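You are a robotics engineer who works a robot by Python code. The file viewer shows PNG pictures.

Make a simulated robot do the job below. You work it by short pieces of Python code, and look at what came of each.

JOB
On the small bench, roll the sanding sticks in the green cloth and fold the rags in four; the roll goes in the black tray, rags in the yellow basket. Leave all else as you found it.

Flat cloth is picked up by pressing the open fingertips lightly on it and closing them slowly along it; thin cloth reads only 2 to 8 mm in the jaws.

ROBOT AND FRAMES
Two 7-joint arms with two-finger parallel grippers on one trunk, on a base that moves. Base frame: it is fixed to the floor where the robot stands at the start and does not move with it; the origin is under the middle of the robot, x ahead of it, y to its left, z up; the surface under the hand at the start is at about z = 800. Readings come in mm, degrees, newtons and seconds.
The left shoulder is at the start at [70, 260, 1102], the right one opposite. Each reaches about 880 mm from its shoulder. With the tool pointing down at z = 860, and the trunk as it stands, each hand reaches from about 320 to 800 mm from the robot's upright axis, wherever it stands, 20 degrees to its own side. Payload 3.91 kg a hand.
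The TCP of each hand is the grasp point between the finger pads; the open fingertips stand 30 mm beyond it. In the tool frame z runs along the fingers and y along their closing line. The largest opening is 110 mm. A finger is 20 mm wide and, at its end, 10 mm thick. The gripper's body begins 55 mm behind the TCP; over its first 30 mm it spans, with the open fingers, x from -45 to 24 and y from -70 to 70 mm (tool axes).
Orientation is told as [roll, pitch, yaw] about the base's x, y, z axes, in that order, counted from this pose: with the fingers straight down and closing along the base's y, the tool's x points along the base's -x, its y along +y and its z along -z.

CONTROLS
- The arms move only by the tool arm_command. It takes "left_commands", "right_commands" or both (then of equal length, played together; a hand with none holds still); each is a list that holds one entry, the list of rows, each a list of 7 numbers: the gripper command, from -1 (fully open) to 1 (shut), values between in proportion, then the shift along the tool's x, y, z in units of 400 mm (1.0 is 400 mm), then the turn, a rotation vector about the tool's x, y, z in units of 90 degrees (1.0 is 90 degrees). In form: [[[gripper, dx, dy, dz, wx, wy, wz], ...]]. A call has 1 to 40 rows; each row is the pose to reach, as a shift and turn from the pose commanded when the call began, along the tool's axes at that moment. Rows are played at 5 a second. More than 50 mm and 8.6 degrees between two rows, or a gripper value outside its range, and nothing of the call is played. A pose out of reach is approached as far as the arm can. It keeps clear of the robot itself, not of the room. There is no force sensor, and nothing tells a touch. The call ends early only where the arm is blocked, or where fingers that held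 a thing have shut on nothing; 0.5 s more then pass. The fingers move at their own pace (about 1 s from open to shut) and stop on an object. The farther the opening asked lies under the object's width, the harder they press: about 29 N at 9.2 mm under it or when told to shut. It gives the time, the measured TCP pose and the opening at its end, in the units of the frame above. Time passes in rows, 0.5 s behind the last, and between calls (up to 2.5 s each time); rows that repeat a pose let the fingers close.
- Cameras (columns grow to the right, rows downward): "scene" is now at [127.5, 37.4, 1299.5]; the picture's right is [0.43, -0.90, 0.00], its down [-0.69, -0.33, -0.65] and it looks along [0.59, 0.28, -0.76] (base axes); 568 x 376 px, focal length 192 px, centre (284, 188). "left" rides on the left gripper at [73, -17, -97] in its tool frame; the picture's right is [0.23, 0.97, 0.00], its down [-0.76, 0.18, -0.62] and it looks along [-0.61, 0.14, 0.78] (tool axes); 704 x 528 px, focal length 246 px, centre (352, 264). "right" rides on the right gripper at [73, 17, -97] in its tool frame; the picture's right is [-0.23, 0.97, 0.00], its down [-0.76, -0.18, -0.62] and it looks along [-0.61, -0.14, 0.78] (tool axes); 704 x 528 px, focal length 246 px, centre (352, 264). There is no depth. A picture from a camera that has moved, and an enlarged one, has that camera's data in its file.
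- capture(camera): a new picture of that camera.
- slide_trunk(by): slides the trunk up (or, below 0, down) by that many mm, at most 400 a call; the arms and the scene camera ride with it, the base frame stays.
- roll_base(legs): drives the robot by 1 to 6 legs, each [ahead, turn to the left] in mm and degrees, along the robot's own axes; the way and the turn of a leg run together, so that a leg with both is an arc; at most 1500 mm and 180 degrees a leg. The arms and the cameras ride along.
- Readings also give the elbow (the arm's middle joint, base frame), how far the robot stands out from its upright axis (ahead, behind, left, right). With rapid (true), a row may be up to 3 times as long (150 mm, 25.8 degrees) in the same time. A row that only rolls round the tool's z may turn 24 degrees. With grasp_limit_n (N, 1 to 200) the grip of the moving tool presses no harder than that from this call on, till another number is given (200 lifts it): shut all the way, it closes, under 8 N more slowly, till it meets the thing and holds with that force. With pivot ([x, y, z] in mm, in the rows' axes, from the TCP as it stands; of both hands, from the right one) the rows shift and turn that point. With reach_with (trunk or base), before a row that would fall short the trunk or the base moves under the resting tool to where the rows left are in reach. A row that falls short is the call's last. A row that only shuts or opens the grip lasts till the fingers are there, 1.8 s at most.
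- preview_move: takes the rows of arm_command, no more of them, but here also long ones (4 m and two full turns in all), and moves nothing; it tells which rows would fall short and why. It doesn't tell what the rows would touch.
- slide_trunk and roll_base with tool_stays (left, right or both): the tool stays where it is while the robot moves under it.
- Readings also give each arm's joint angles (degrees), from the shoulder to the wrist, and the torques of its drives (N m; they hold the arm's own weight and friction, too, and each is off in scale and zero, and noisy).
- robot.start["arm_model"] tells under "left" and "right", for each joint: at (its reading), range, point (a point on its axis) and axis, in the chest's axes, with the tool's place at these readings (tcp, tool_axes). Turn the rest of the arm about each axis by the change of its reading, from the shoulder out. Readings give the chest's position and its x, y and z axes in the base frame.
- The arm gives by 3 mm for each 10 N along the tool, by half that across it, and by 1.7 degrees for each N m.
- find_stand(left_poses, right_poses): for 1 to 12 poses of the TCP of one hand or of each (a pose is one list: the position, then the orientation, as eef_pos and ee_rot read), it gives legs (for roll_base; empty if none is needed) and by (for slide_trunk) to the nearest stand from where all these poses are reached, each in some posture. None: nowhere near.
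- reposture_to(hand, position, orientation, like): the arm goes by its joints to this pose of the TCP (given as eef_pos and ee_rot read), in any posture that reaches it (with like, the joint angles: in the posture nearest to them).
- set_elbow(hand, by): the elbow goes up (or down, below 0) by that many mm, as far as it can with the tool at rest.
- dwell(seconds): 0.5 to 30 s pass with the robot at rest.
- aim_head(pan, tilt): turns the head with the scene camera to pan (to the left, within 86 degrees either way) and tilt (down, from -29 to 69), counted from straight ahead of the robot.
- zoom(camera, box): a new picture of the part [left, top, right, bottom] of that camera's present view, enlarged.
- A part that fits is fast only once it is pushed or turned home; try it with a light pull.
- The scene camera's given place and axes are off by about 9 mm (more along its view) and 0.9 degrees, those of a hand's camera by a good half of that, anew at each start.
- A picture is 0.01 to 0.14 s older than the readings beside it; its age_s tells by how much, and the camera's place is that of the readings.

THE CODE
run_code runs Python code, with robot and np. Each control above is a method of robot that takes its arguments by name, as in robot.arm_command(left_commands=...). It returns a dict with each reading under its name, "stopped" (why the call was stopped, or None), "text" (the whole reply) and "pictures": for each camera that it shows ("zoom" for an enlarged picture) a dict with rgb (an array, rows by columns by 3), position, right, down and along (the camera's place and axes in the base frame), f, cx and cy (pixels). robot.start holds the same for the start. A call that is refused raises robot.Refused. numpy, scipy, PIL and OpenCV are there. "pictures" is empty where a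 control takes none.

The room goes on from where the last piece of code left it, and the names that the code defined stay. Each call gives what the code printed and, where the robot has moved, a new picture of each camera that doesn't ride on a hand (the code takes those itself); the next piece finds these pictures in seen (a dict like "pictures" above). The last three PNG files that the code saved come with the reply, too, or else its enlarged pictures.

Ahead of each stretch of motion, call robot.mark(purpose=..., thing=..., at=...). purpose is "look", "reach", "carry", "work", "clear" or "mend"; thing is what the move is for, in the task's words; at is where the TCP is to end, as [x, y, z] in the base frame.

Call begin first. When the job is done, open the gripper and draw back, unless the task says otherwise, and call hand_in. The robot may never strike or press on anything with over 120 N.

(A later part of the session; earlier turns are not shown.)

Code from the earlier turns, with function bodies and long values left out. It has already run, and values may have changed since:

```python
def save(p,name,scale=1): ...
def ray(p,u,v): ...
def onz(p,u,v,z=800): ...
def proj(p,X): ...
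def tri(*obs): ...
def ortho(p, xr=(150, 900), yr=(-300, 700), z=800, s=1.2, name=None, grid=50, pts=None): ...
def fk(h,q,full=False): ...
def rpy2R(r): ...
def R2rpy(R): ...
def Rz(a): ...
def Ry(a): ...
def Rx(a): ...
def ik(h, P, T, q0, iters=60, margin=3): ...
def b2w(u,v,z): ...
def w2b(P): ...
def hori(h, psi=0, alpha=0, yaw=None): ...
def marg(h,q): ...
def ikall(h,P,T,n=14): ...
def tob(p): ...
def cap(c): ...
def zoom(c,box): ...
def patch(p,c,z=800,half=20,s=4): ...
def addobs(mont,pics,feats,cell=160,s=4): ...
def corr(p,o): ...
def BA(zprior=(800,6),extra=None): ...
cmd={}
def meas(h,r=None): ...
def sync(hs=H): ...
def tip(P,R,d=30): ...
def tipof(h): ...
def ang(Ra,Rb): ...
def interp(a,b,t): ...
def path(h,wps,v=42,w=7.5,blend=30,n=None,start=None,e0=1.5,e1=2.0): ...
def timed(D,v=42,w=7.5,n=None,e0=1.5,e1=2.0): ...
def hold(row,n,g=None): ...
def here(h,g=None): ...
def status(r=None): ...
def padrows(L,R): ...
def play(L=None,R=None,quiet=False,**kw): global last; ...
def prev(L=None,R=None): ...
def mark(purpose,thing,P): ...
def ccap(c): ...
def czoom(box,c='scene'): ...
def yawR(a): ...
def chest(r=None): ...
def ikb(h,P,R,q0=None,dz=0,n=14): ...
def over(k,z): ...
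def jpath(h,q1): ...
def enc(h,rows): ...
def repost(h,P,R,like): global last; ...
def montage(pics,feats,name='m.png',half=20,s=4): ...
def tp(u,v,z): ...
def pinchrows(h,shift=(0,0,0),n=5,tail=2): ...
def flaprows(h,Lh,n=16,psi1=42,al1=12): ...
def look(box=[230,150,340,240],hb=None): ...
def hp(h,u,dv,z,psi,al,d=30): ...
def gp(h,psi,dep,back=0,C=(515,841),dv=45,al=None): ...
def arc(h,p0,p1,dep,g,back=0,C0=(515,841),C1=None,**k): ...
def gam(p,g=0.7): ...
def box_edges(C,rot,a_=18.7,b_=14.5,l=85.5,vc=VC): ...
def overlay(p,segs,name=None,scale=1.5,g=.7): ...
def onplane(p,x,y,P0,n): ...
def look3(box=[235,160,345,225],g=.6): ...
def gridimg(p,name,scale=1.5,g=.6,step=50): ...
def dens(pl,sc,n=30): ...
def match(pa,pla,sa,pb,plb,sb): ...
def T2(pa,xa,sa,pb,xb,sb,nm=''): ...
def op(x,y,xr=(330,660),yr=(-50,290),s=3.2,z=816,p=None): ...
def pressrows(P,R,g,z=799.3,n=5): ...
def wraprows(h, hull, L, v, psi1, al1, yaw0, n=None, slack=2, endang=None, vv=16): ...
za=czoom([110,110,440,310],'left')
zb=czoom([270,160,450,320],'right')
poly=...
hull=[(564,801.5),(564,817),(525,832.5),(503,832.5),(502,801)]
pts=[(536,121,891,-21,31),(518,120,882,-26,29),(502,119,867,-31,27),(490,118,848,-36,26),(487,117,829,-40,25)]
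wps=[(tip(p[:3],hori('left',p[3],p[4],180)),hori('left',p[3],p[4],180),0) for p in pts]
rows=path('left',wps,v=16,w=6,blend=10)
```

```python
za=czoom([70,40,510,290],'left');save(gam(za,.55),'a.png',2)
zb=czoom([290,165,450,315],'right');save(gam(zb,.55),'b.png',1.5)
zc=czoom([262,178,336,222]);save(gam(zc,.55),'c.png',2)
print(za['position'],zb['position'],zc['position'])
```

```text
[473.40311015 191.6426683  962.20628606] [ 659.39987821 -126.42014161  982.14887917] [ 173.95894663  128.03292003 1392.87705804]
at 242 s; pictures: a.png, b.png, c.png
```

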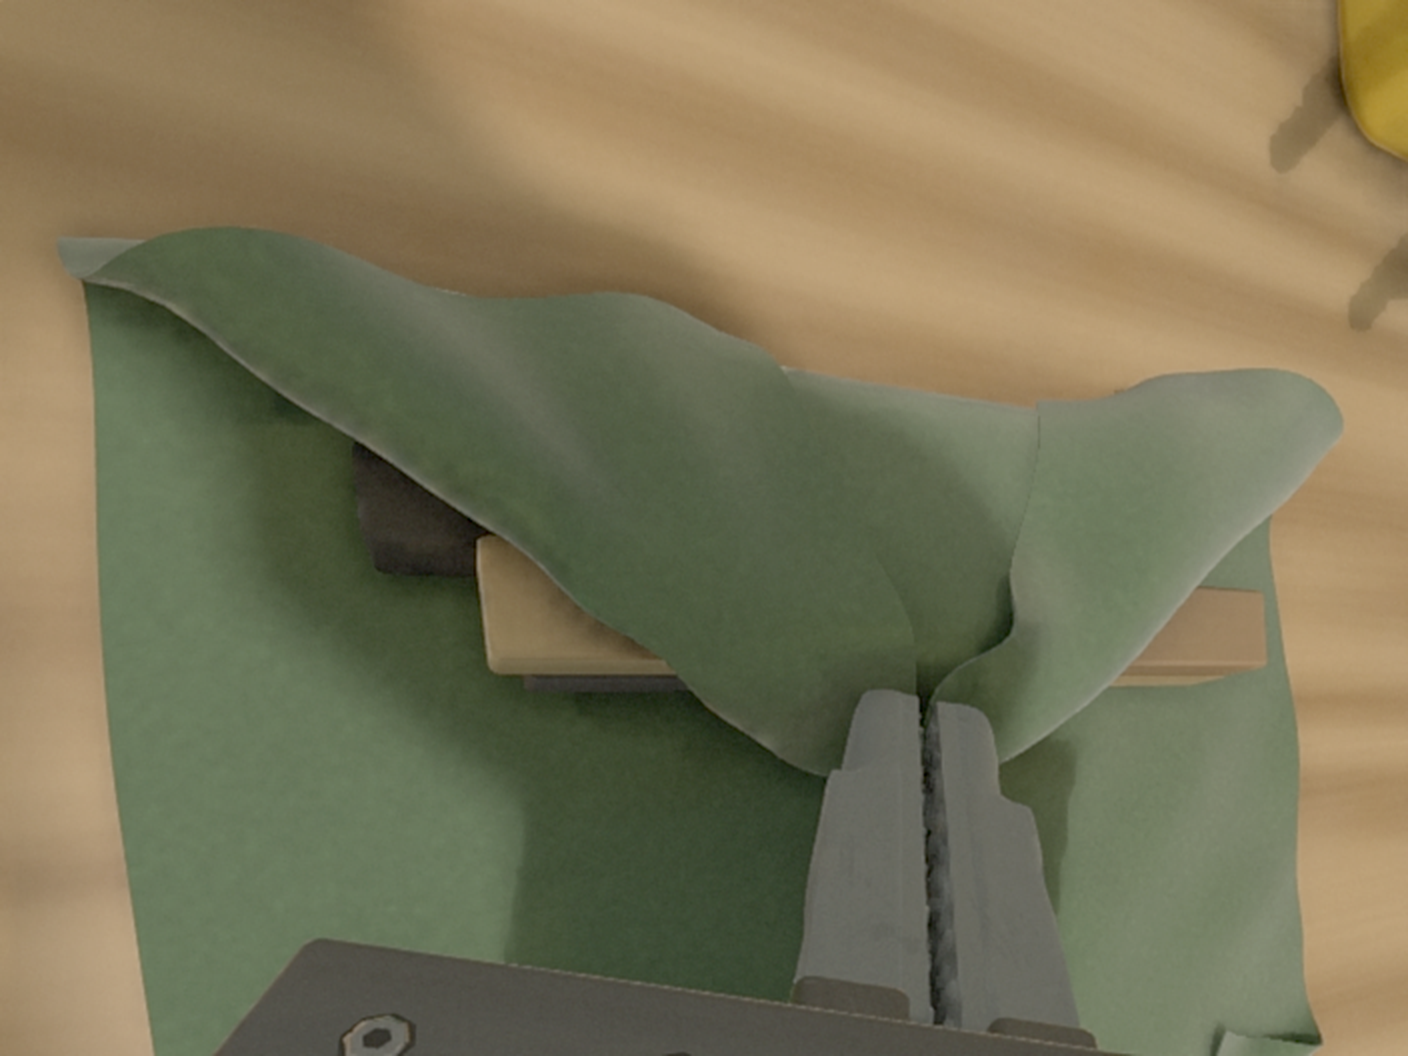

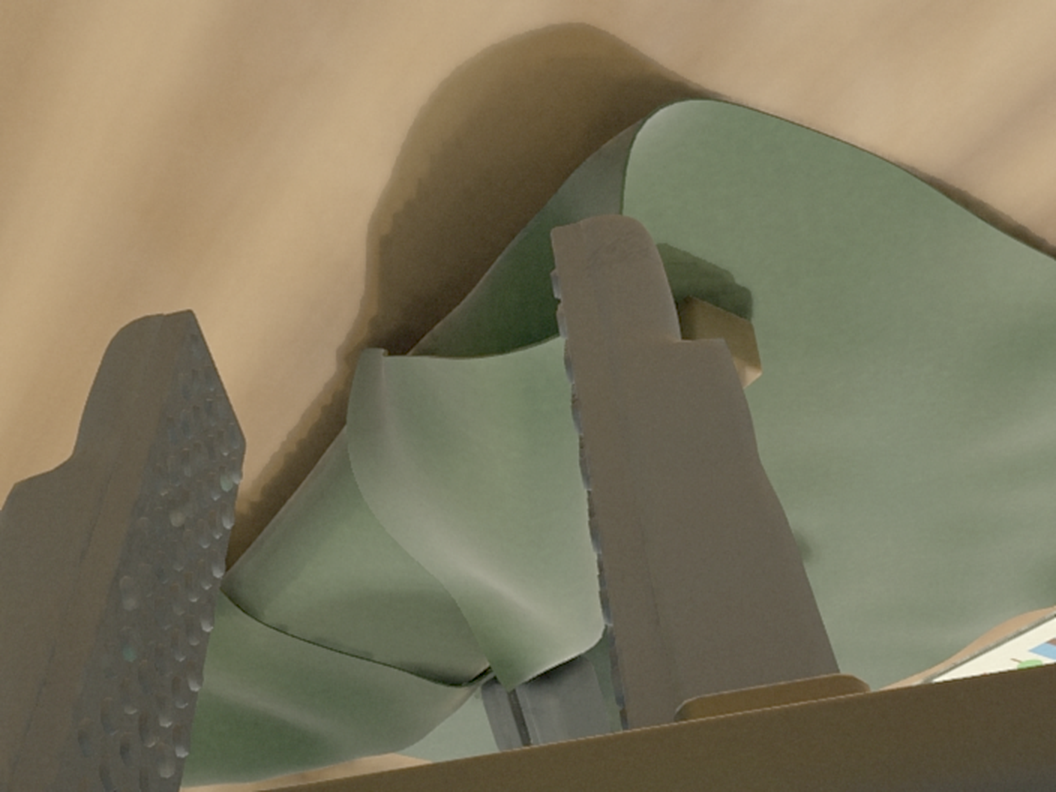

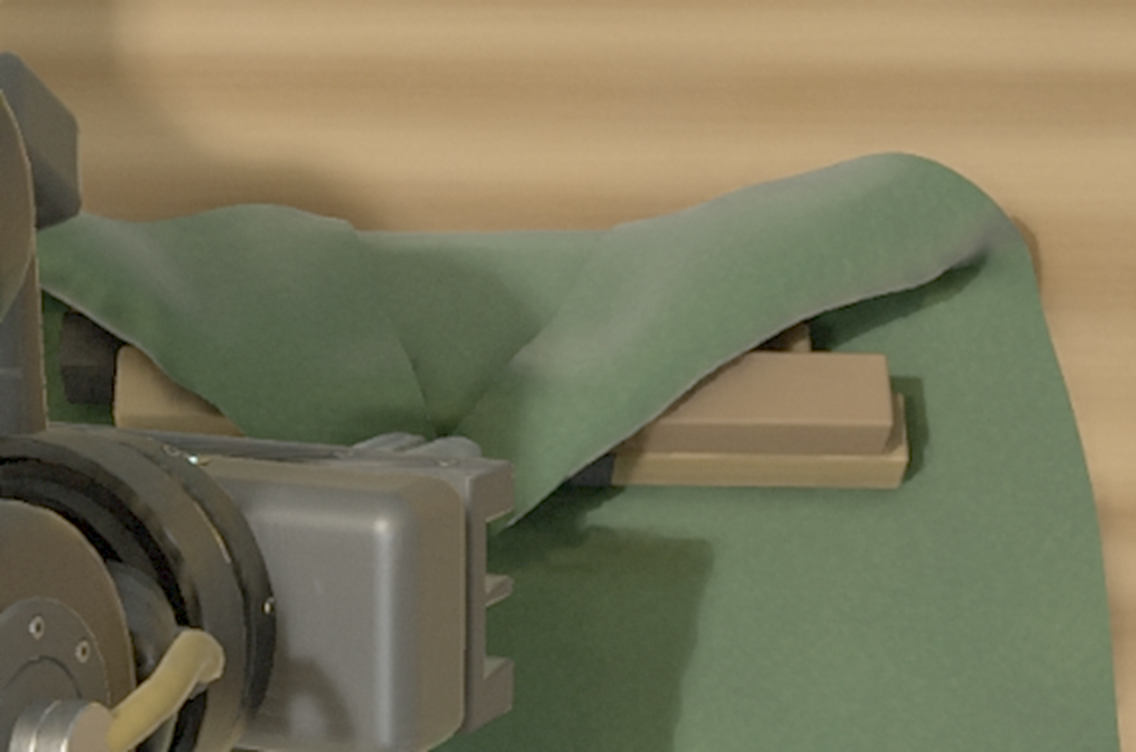

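```python
print('side edge: scene vs left')
match(zc,[(1032,262),(1015,225),(985,192),(945,163),(900,153),(850,161),(800,175),(750,190),(700,207),(660,221),(612,230)],2,za,[(1300,475),(1335,440),(1343,418),(1325,388),(1290,372),(1240,368),(1160,376),(1130,392),(1080,400),(1040,402)],2)
print('side edge: right vs scene')
match(zb,[(760,110),(700,99),(660,108),(635,135),(625,175),(622,212),(558,338),(520,350),(480,357),(430,357),(385,353)],1.5,zc,[(1050,340),(1032,262),(1015,225),(985,192),(945,163),(900,153),(850,161),(800,175),(750,190),(700,207),(660,221),(612,230)],2)
print('far edge: right vs left')
match(zb,[(350,400),(349,440),(360,490),(400,545),(445,590),(470,635),(510,688)],1.5,za,[(1040,402),(1038,470),(1025,530),(1010,575),(1012,630),(960,665),(935,700)],2)
for nm,q in [('corner',(383,351)),('c2',(365,350)),('Lfar',(224,590)),('Fbase',(412,354)),('Fb2',(345,432))]:
    print(nm,[onz(zb,q[0]/1.5,q[1]/1.5,z).round(0).tolist() for z in (801,810,820)])
```

```text
side edge: scene vs left
(np.float64(1032.0), np.float64(262.0)) [657.9 -62.9 660.2] 1.6 (1040, 402)
(np.float64(1015.0), np.float64(225.0)) [628.  -43.3 722.3] 0.1 (1103, 396)
(np.float64(985.0), np.float64(192.0)) [558.   -7.7 839. ] 0.0 (1340, 425)
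(np.float64(945.0), np.float64(163.0)) [564.3   1.2 841.4] 0.0 (1326, 389)
(np.float64(900.0), np.float64(153.0)) [568.2  10.7 839.2] 0.6 (1290, 372)
(np.float64(850.0), np.float64(161.0)) [556.3  25.  853.1] 0.0 (1310, 381)
(np.float64(800.0), np.float64(175.0)) [542.7  38.8 866.8] 0.0 (1335, 404)
(np.float64(750.0), np.float64(190.0)) [566.5  43.9 826.6] 0.0 (1150, 381)
(np.float64(700.0), np.float64(207.0)) [561.5  55.8 826.6] 0.0 (1113, 395)
(np.float64(660.0), np.float64(221.0)) [562.3  64.5 819.5] 0.0 (1063, 401)
(np.float64(612.0), np.float64(230.0)) [556.7  76.3 825.1] 1.5 (1040, 402)
side edge: right vs scene
(np.float64(760.0), np.float64(110.0)) [538.8 -28.8 804.3] 4.5 (1050, 340)
(np.float64(700.0), np.float64(99.0)) [547.3 -26.8 803.1] 0.1 (1045, 317)
(np.float64(660.0), np.float64(108.0)) [554.6 -24.7 807.6] 0.1 (1036, 280)
(np.float64(635.0), np.float64(135.0)) [558.4 -22.  813.8] 0.0 (1027, 252)
(np.float64(625.0), np.float64(175.0)) [558.9 -19.  820.4] 0.1 (1020, 235)
(np.float64(622.0), np.float64(212.0)) [558.3 -16.4 826.2] 0.0 (1013, 223)
(np.float64(558.0), np.float64(338.0)) [561.3  -1.1 842.4] 0.1 (957, 172)
(np.float64(520.0), np.float64(350.0)) [564.8   4.7 842. ] 0.1 (930, 160)
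(np.float64(480.0), np.float64(357.0)) [568.   11.6 839.7] 0.0 (897, 154)
(np.float64(430.0), np.float64(357.0)) [570.5  23.7 831.7] 0.0 (838, 164)
(np.float64(385.0), np.float64(353.0)) [572.3  37.1 821.4] 0.0 (775, 182)
far edge: right vs left
(np.float64(350.0), np.float64(400.0)) [566.1  64.1 811.2] 0.0 (1040, 402)
(np.float64(349.0), np.float64(440.0)) [563.   69.3 817. ] 1.0 (1040, 402)
(np.float64(360.0), np.float64(490.0)) [557.6  75.3 824.3] 0.1 (1040, 404)
(np.float64(400.0), np.float64(545.0)) [544.4  81.7 830.4] 0.1 (1039, 450)
(np.float64(445.0), np.float64(590.0)) [529.   88.6 833.7] 0.0 (1028, 516)
(np.float64(470.0), np.float64(635.0)) [517.7  96.6 838.4] 0.1 (1014, 563)
(np.float64(510.0), np.float64(688.0)) [495.5 113.9 839.1] 0.0 (950, 679)
corner [[562.0, 58.0, 801.0], [567.0, 48.0, 810.0], [572.0, 38.0, 820.0]]
c2 [[565.0, 59.0, 801.0], [570.0, 50.0, 810.0], [575.0, 40.0, 820.0]]
Lfar [[553.0, 165.0, 801.0], [558.0, 151.0, 810.0], [564.0, 135.0, 820.0]]
Fbase [[556.0, 55.0, 801.0], [561.0, 46.0, 810.0], [567.0, 36.0, 820.0]]
Fb2 [[556.0, 86.0, 801.0], [561.0, 76.0, 810.0], [567.0, 64.0, 820.0]]
at 242 s; pictures: none, as the robot has not moved
```

```python
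Rr=hori('right',8,0,180)
rows=path('right',[(tip((602,30,850),Rr),Rr,46),(tip((588,43,812),Rr),Rr,46)],v=30,w=7.5,blend=25)
prev(None,rows)
mark('reach','green cloth',rows[-1][0])
play(None,rows)
V=look3([240,165,350,238])
zb=czoom([200,150,560,420],'right');save(gam(zb,.55),'c.png',1.6)
```

```text
10 rows: every row is in reach
NOTE ["right joints allow a turn about the tool's z of: [190.0, -170.0]"]
left tip [486.6 116.9 828.9] dev [-0.5  0.  -0.2] 0.4 gap 2.1 q [87, 5, -126, 125, -38, -67, -3] elb [ 493.  406. 1163.]
right tip [587.8  42.2 811.4] dev [-0.2 -0.8 -0.6] 0.1 gap 46.1 q [97, 4, -128, 79, -56, 21, -12] elb [ 503. -124. 1229.]
t 244.3 stopped None chest z 1203.9
at 244 s; pictures: scene, a.png, b.png, c.png
```

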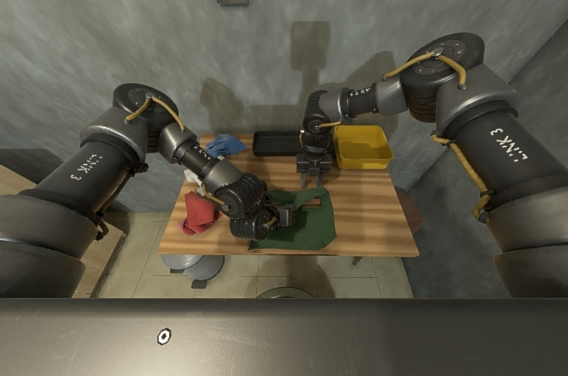

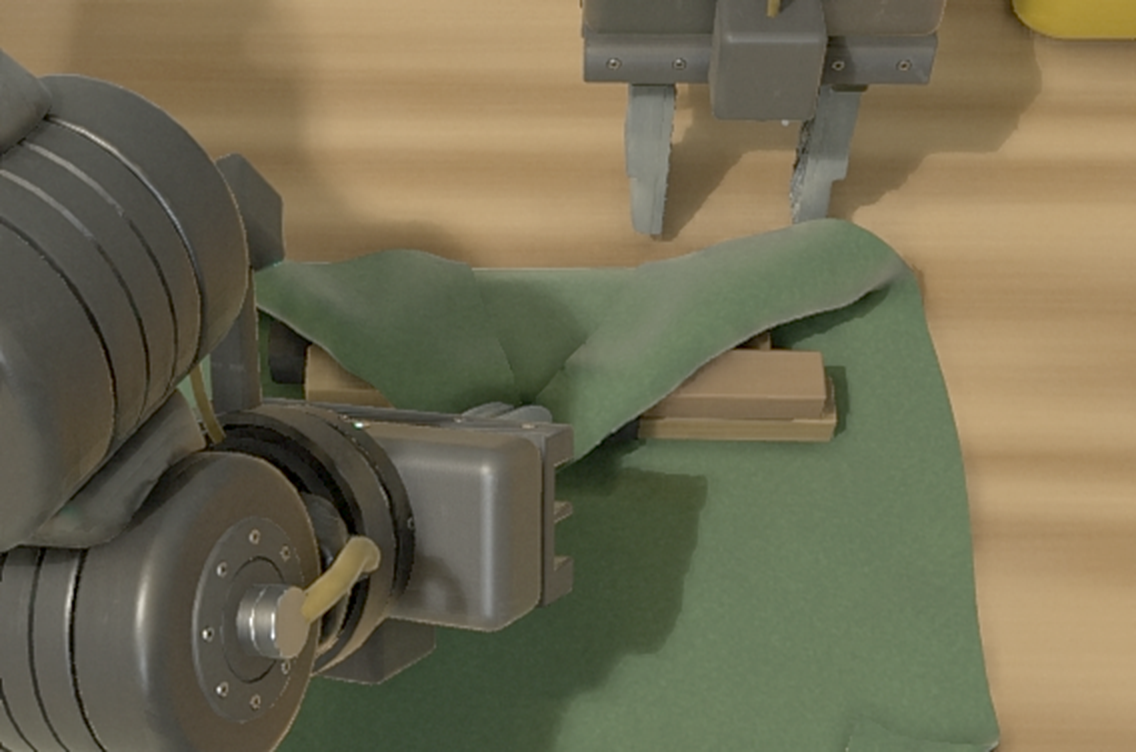

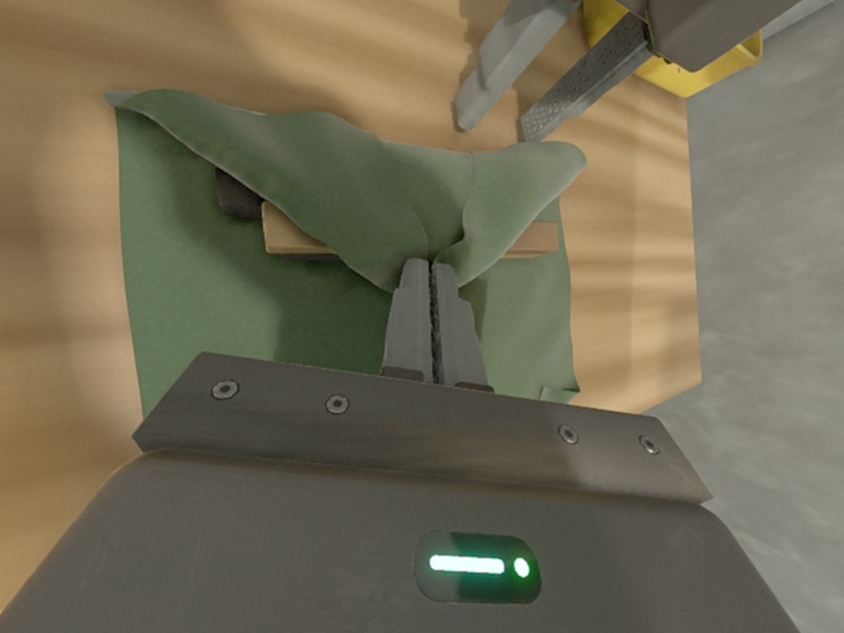

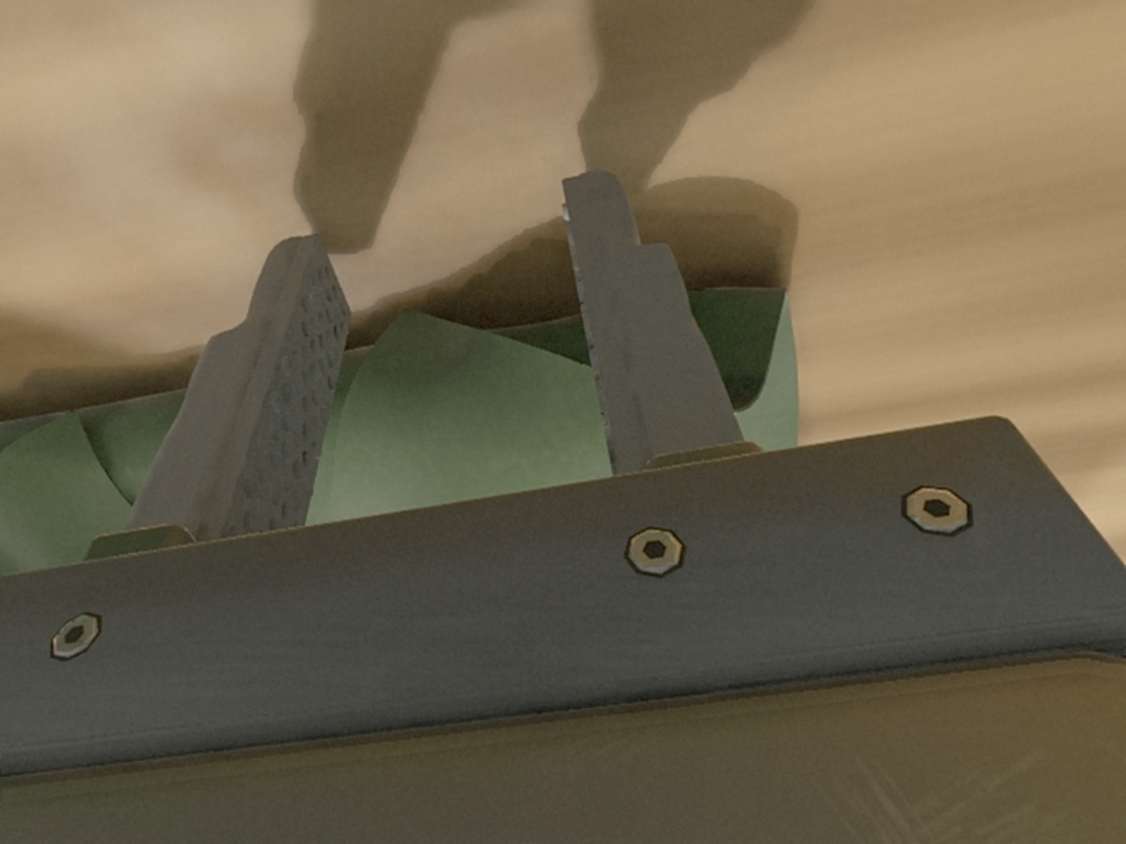

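```python
for nm,q in [('corner',(410,312)),('Lcorner',(72,411)),('Fb',(520,326)),('Fb',(170,390)),('Fb',(0,421)),('Fb',(740,288)),('Fb',(785,289)),('side',(588,365)),('side',(500,335)),('far',(360,375)),('far',(340,430))]:
    print(nm,[onz(zb,q[0]/1.6,q[1]/1.6,z).round(1).tolist() for z in (801,805,810,820,830)])
print([onz(V[0],550/2,268/2,z).round(1).tolist() for z in (815,818,822)])
print([onz(V[0],740/2,439/2,z).round(1).tolist() for z in (801.6,)],[onz(V[0],760/2,351/2,z).round(1).tolist() for z in (831,)],[onz(V[0],760/2,396/2,z).round(1).tolist() for z in (831,)])
```

```text
corner [[563.6, 58.4, 801.0], [567.1, 57.2, 805.0], [571.5, 55.8, 810.0], [580.3, 52.8, 820.0], [589.0, 49.9, 830.0]]
Lcorner [[552.8, 153.1, 801.0], [556.7, 149.0, 805.0], [561.4, 144.0, 810.0], [571.0, 133.9, 820.0], [580.6, 123.8, 830.0]]
Fb [[552.6, 34.5, 801.0], [556.4, 34.1, 805.0], [561.2, 33.5, 810.0], [570.8, 32.4, 820.0], [580.4, 31.2, 830.0]]
Fb [[553.6, 124.8, 801.0], [557.4, 121.7, 805.0], [562.2, 117.7, 810.0], [571.7, 109.7, 820.0], [581.2, 101.7, 830.0]]
Fb [[554.2, 173.2, 801.0], [558.0, 168.6, 805.0], [562.7, 162.8, 810.0], [572.2, 151.1, 820.0], [581.7, 139.5, 830.0]]
Fb [[551.3, -16.6, 801.0], [555.2, -15.5, 805.0], [560.0, -14.2, 810.0], [569.7, -11.4, 820.0], [579.4, -8.7, 830.0]]
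Fb [[548.3, -26.8, 801.0], [552.2, -25.4, 805.0], [557.2, -23.6, 810.0], [567.1, -20.1, 820.0], [577.1, -16.6, 830.0]]
side [[534.8, 20.5, 801.0], [539.2, 20.5, 805.0], [544.6, 20.5, 810.0], [555.6, 20.4, 820.0], [566.5, 20.3, 830.0]]
side [[550.9, 39.7, 801.0], [554.8, 39.1, 805.0], [559.6, 38.4, 810.0], [569.4, 36.9, 820.0], [579.1, 35.3, 830.0]]
far [[546.3, 76.7, 801.0], [550.3, 75.0, 805.0], [555.3, 72.8, 810.0], [565.4, 68.5, 820.0], [575.5, 64.2, 830.0]]
far [[526.9, 89.3, 801.0], [531.5, 87.2, 805.0], [537.3, 84.6, 810.0], [548.8, 79.3, 820.0], [560.4, 74.0, 830.0]]
[[561.7, 106.3, 815.0], [559.7, 106.4, 818.0], [557.0, 106.6, 822.0]]
[[501.4, 41.8, 801.6]] [[518.6, 37.3, 831.0]] [[501.3, 38.5, 831.0]]
at 244 s; pictures: none, as the robot has not moved
```

```python
Rr=hori('right',5,0,180)
rows=path('right',[(tip((578,44,804),Rr),Rr,48),(tip((570.3,44,802.6),Rr),Rr,48)],v=9,w=7.5,blend=4,e0=1,e1=1.5)
rows+=[(tip((570.3,44+9*k/5,802.6),Rr),Rr,48*(1-k/5)) for k in range(1,6)]
rows+=hold(rows[-1],1,0)
mark('reach','green cloth',rows[-1][0])
play(None,rows)
V=look3([240,165,350,238])
zb=czoom([200,150,560,420],'right');save(gam(zb,.55),'c.png',1.6)
```

```text
NOTE ["right joints allow a turn about the tool's z of: [190.0, -170.0]"]
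left tip [486.5 117.1 828.9] dev [-0.6  0.3 -0.2] 0.5 gap 2.1 q [87, 5, -126, 125, -38, -67, -3] elb [ 493.  406. 1163.]
right tip [570.3  52.2 801.6] dev [-0.  -0.8 -1. ] 0.0 gap 2.2 q [96, 4, -126, 85, -55, 14, -7] elb [ 503. -127. 1225.]
t 246.6 stopped None chest z 1203.9
at 247 s; pictures: scene, a.png, b.png, c.png
```

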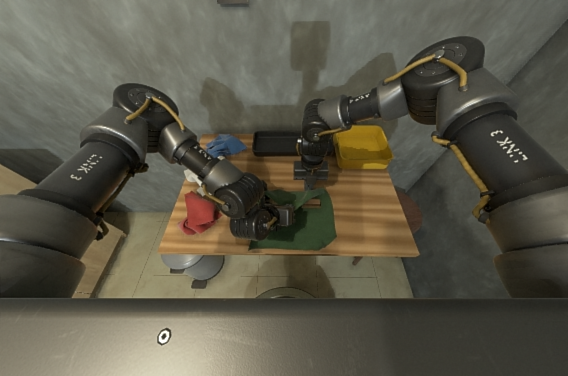

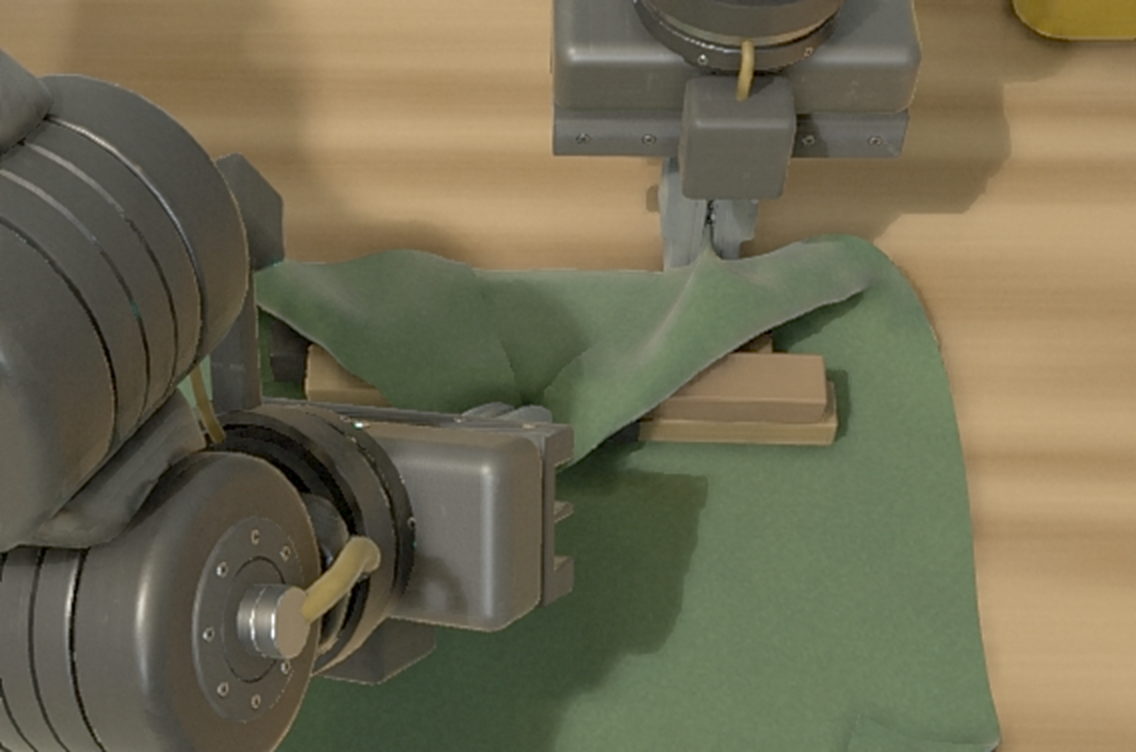

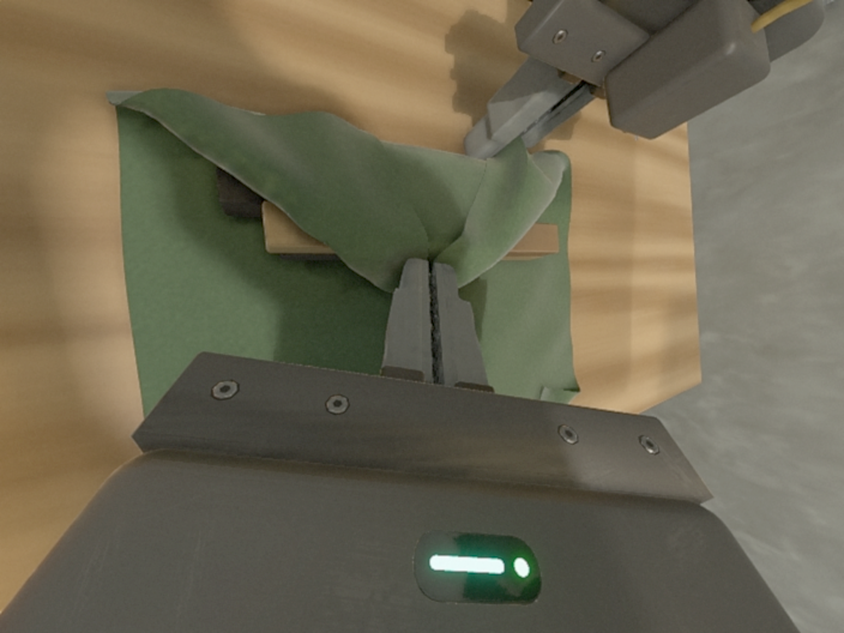

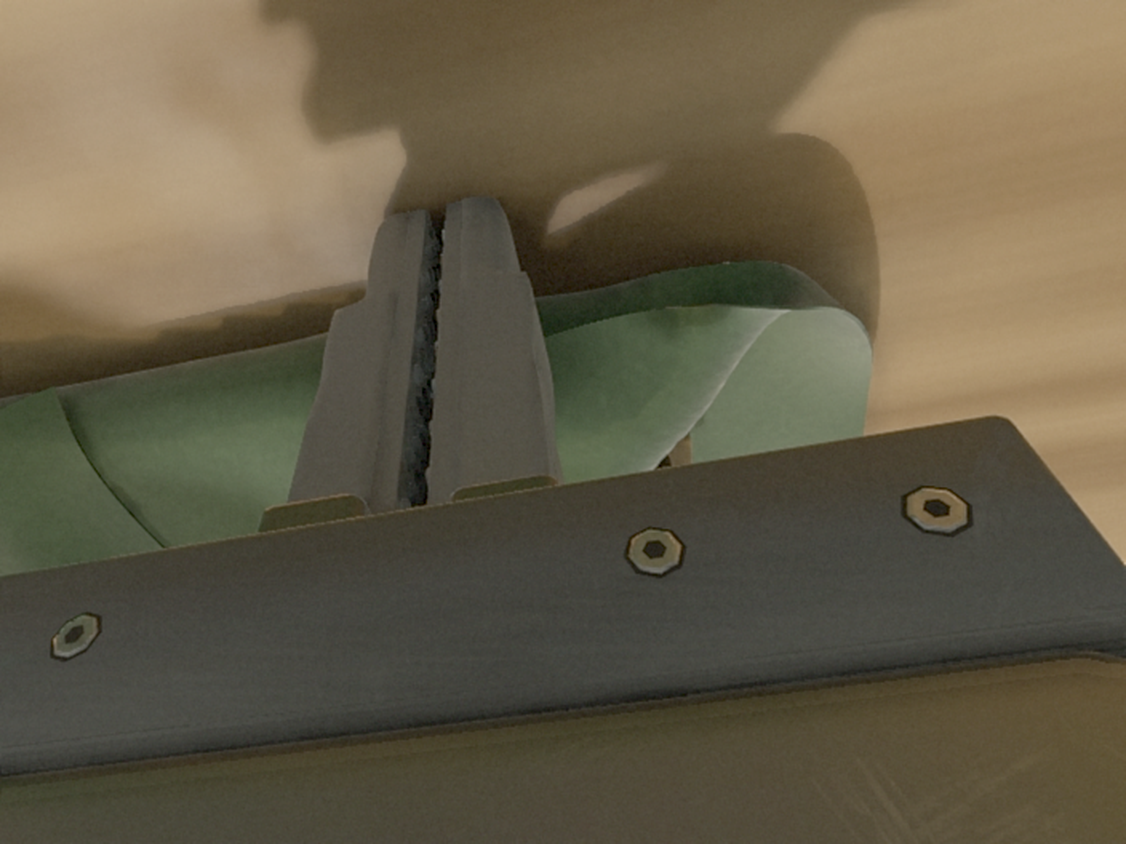

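```python
pts=[(569,46,824,5,0,174),(550,16,838,10,3,148),(516,-2,843,19,6,120),(492,-4,835,26,8,103),(481,-4,821,30,8,95)]
wps=[(tip(p[:3],hori('right',*p[3:])),hori('right',*p[3:]),0) for p in pts]
rows=path('right',wps,v=20,w=7.5,blend=12)
prev(None,rows)
mark('work','green cloth',rows[-1][0])
play(None,rows)
V=look3([240,165,350,238])
```

```text
15 rows: every row is in reach
NOTE ["right joints allow a turn about the tool's z of: [110.0, -250.0]"]
left tip [486.3 116.9 829.1] dev [-0.8  0.1 -0. ] 0.5 gap 2.1 q [87, 5, -126, 126, -39, -67, -2] elb [ 492.  404. 1163.]
right tip [480.6  -4.2 820.5] dev [-0.5 -0.2 -0.4] 0.1 gap 2.2 q [88, 19, -112, 88, -70, 29, 66] elb [ 491. -224. 1176.]
t 250.1 stopped None chest z 1201.5
at 250 s; pictures: scene, a.png, b.png, c.png
```

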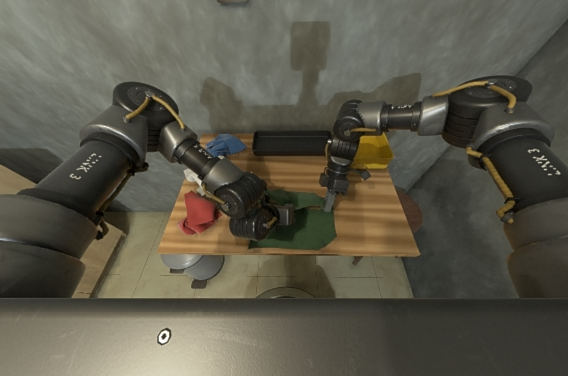

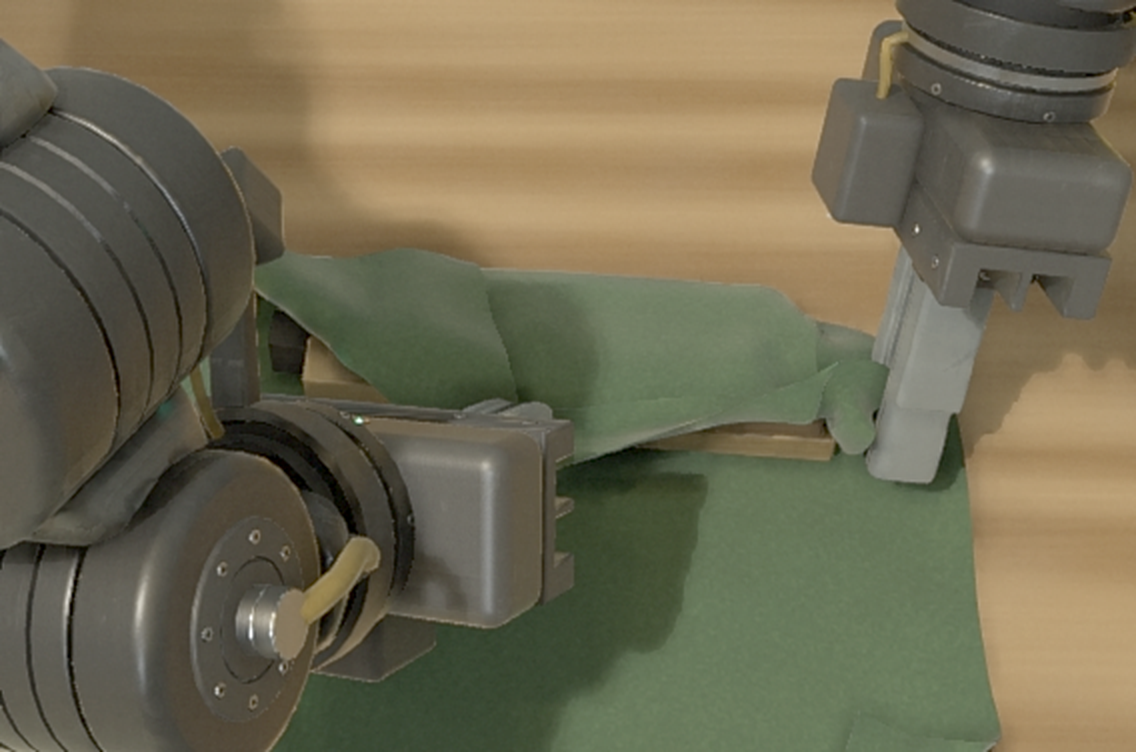

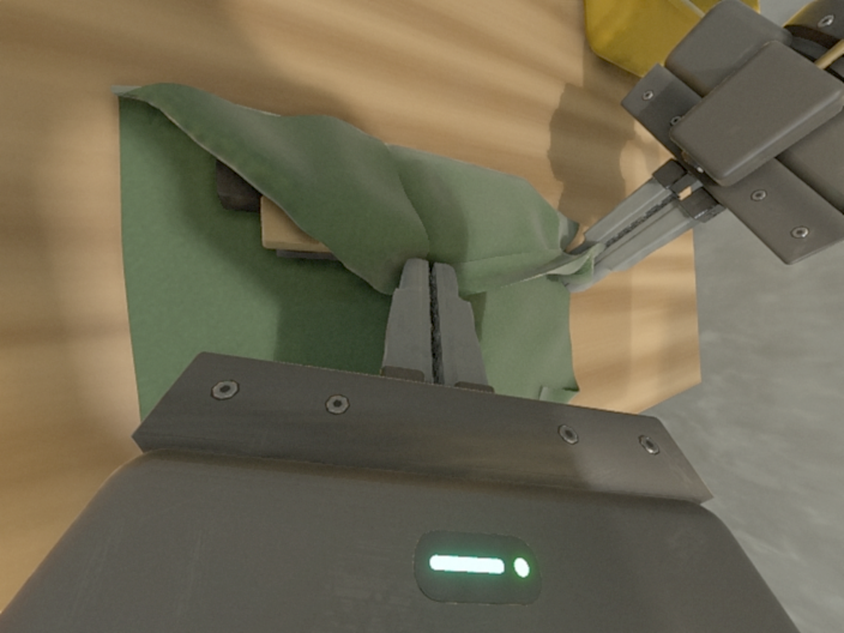

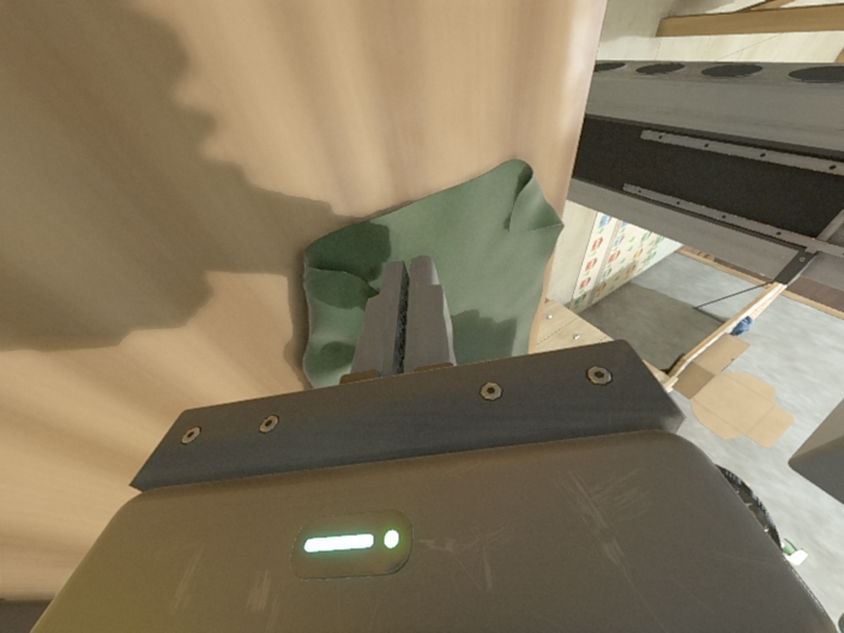

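```python
za=czoom([70,40,520,290],'left');save(gam(za,.55),'a.png',2)
zb=czoom([230,170,400,330],'right');save(gam(zb,.55),'b.png',1.5)
zc=czoom([262,180,336,224]);save(gam(zc,.55),'c.png',2)
```

```text
at 250 s; pictures: a.png, b.png, c.png
```

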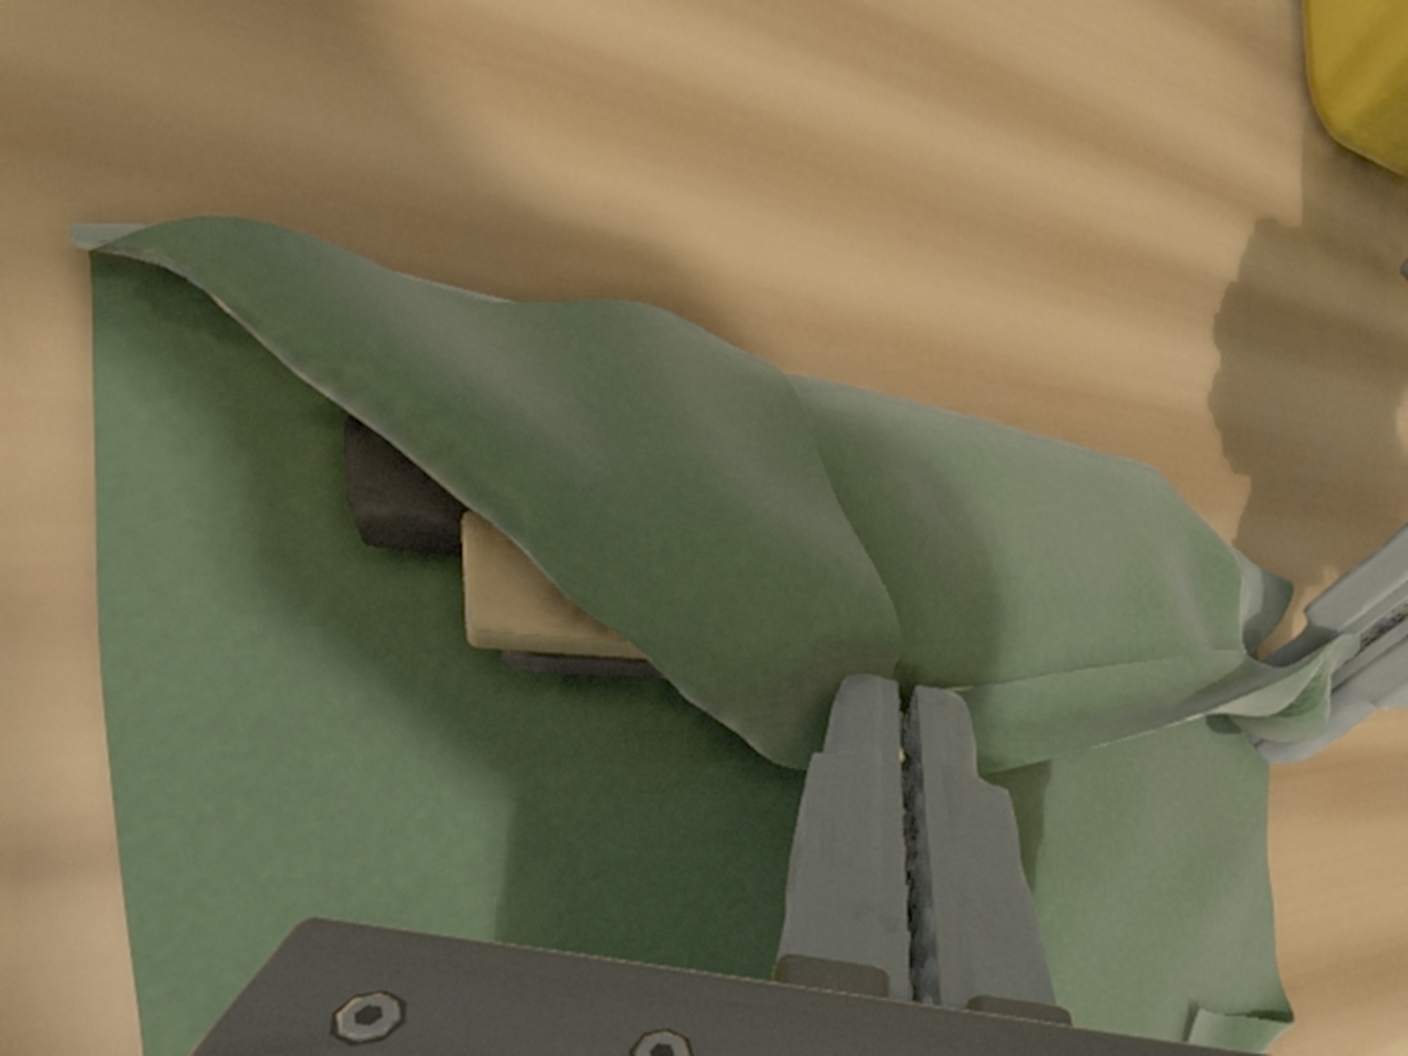

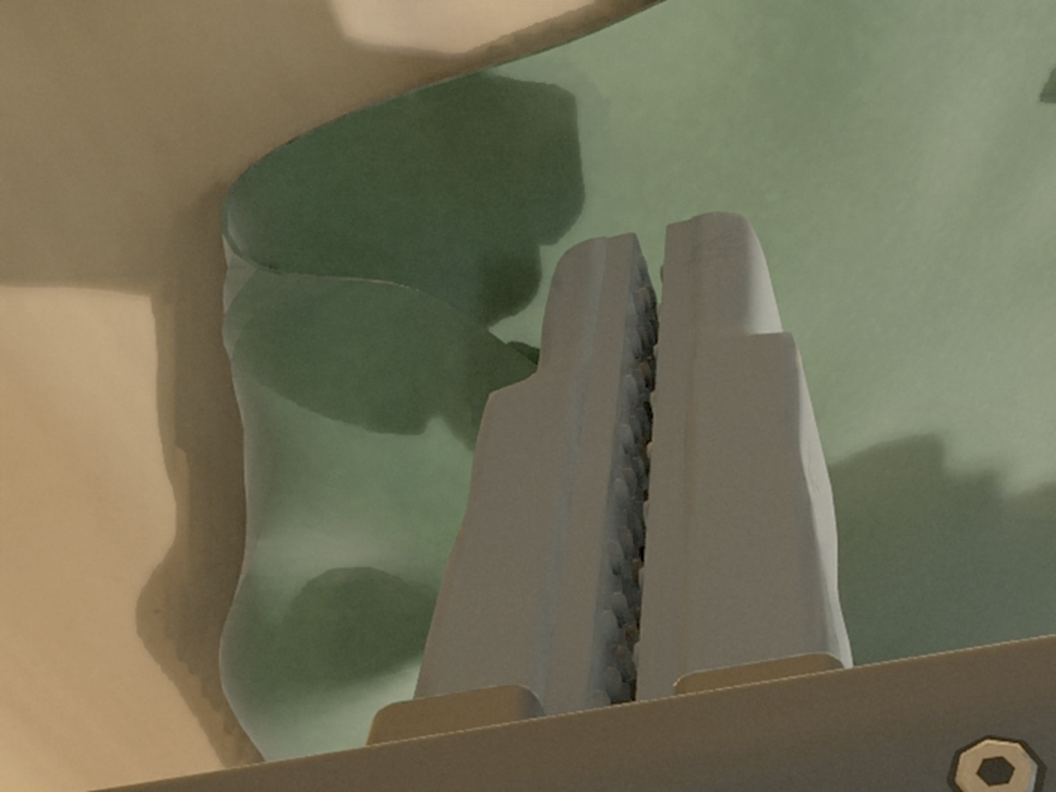

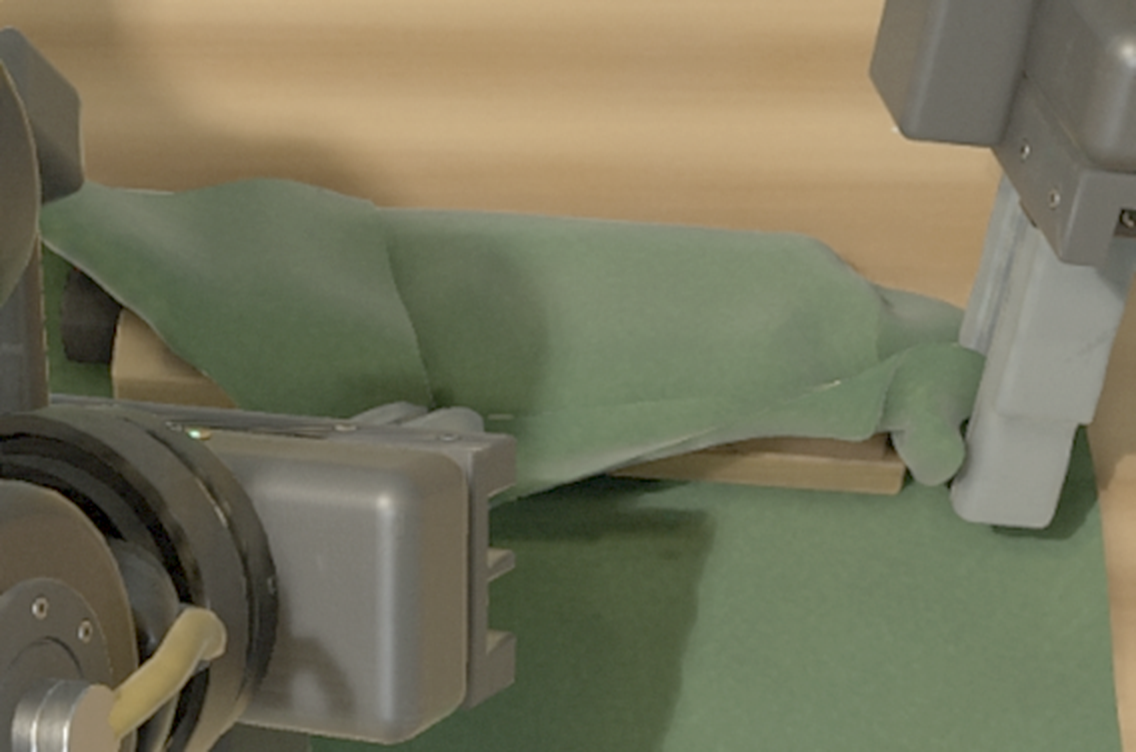

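```python
Pl,Rl0=cmd['left'];Pr,Rr0=cmd['right']
Rl=hori('left',5,0,180)
L=hold((Pl,Rl0,0),1,26)+path('left',[(Pl-Rl0[:,2]*30+np.array([0,0,8]),Rl0,26),(tip((520,160,900),hori('left',-15,10,180)),hori('left',-15,10,180),40),(tip((606,178,850),Rl),Rl,48)],v=36,w=7.5,blend=25)
Rr=hori('right',0,12,120)
R=hold((Pr,Rr0,0),1,20)+path('right',[(Pr-Rr0[:,2]*25+np.array([0,-16,14]),Rr0,20),(tip((440,-30,885),Rr),Rr,40)],v=25,w=5,blend=20)
prev(L,R)
mark('reach','green cloth',L[-1][0])
play(L,R)
V=look3([240,165,350,238])
```

```text
13 rows: every row is in reach
NOTE ["left joints allow a turn about the tool's z of: [170.0, -190.0]", "right joints allow a turn about the tool's z of: [100.0, -230.0]"]
left tip [605.4 177.8 850. ] dev [-0.7 -0.1  0. ] 0.5 gap 48.0 q [99, -3, -124, 73, -60, 23, -13] elb [ 491.  352. 1246.]
right tip [439.7 -30.6 884. ] dev [-0.1 -0.6 -0.9] 0.3 gap 40.2 q [97, 35, -108, 133, -64, -7, 66] elb [ 454. -317. 1236.]
t 253.6 stopped None chest z 1204.5
at 254 s; pictures: scene, a.png, b.png, c.png
```

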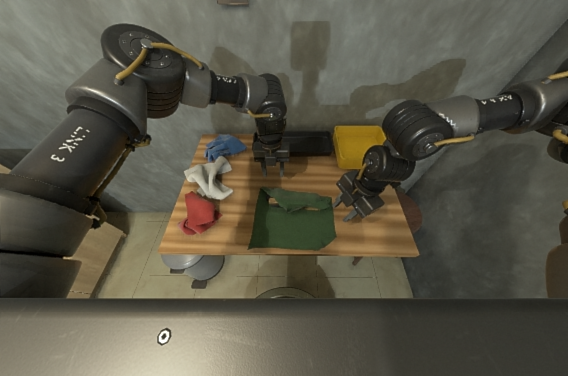

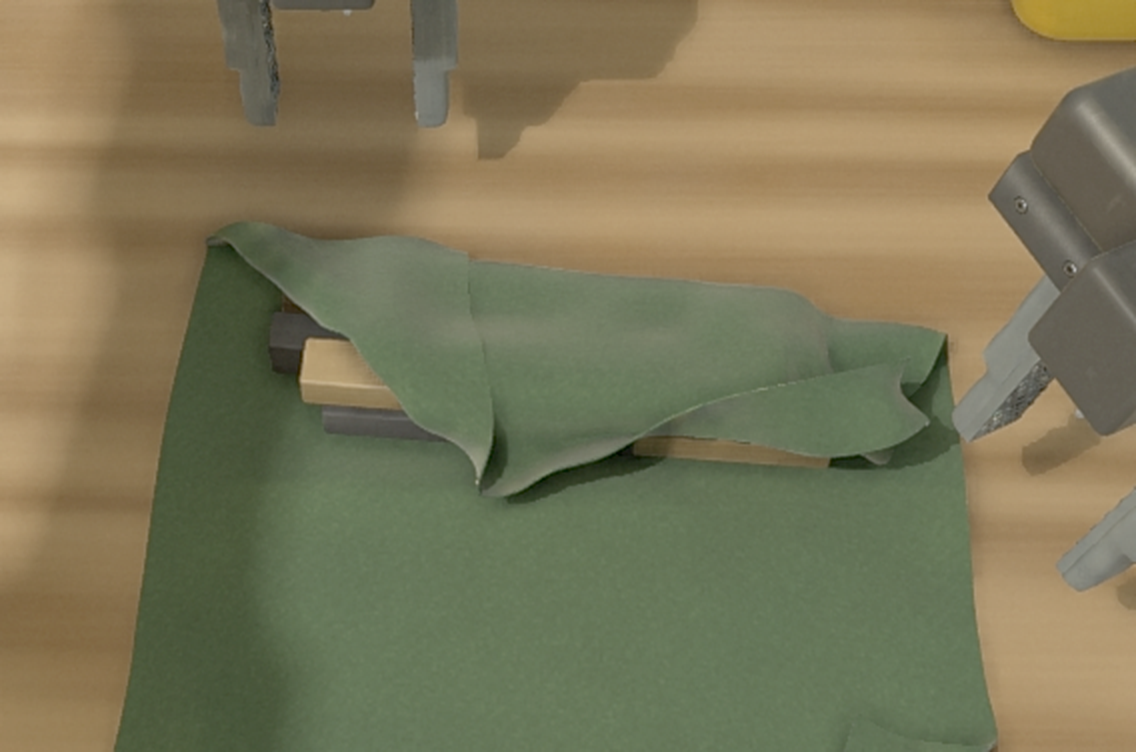

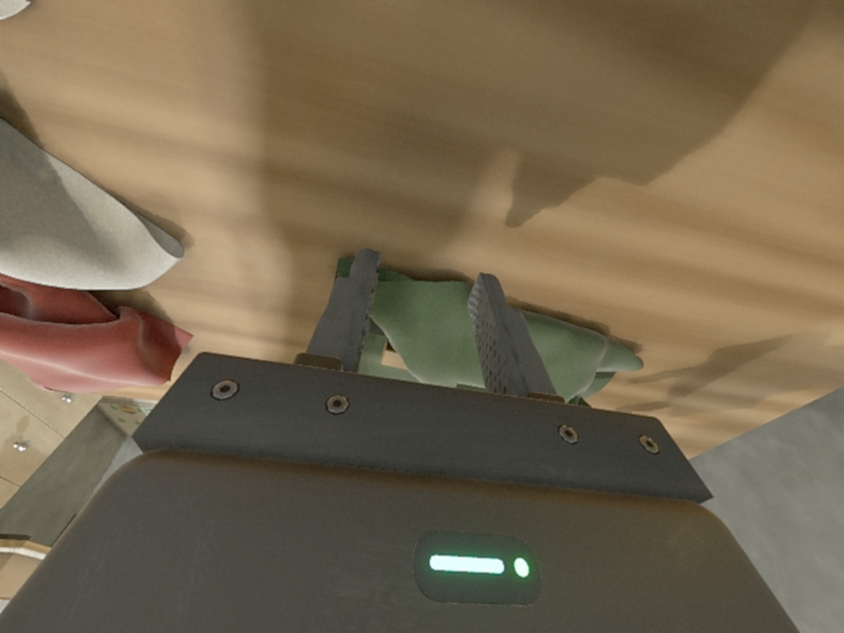

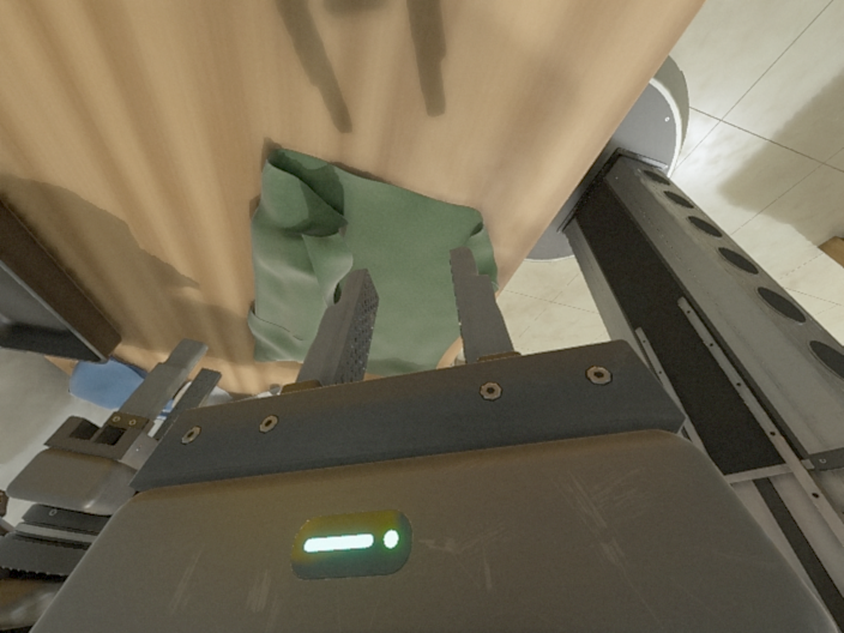

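```python
za=czoom([260,180,460,330],'left');save(gam(za,.5),'a.png',1.6)
zb=czoom([170,100,400,330],'right');save(gam(zb,.55),'b.png',1.8)
zc=czoom([256,178,340,226]);save(gam(zc,.55),'c.png',2)
print(za['position'],zb['position'],zc['position'],zb['rgb'].shape)
```

```text
[690.62286582 198.44370462 974.63783069] [ 457.39303488 -131.83901019  998.64258169] [ 173.91599754  127.8370826  1395.87656355] (528, 704, 3)
at 254 s; pictures: a.png, b.png, c.png
```

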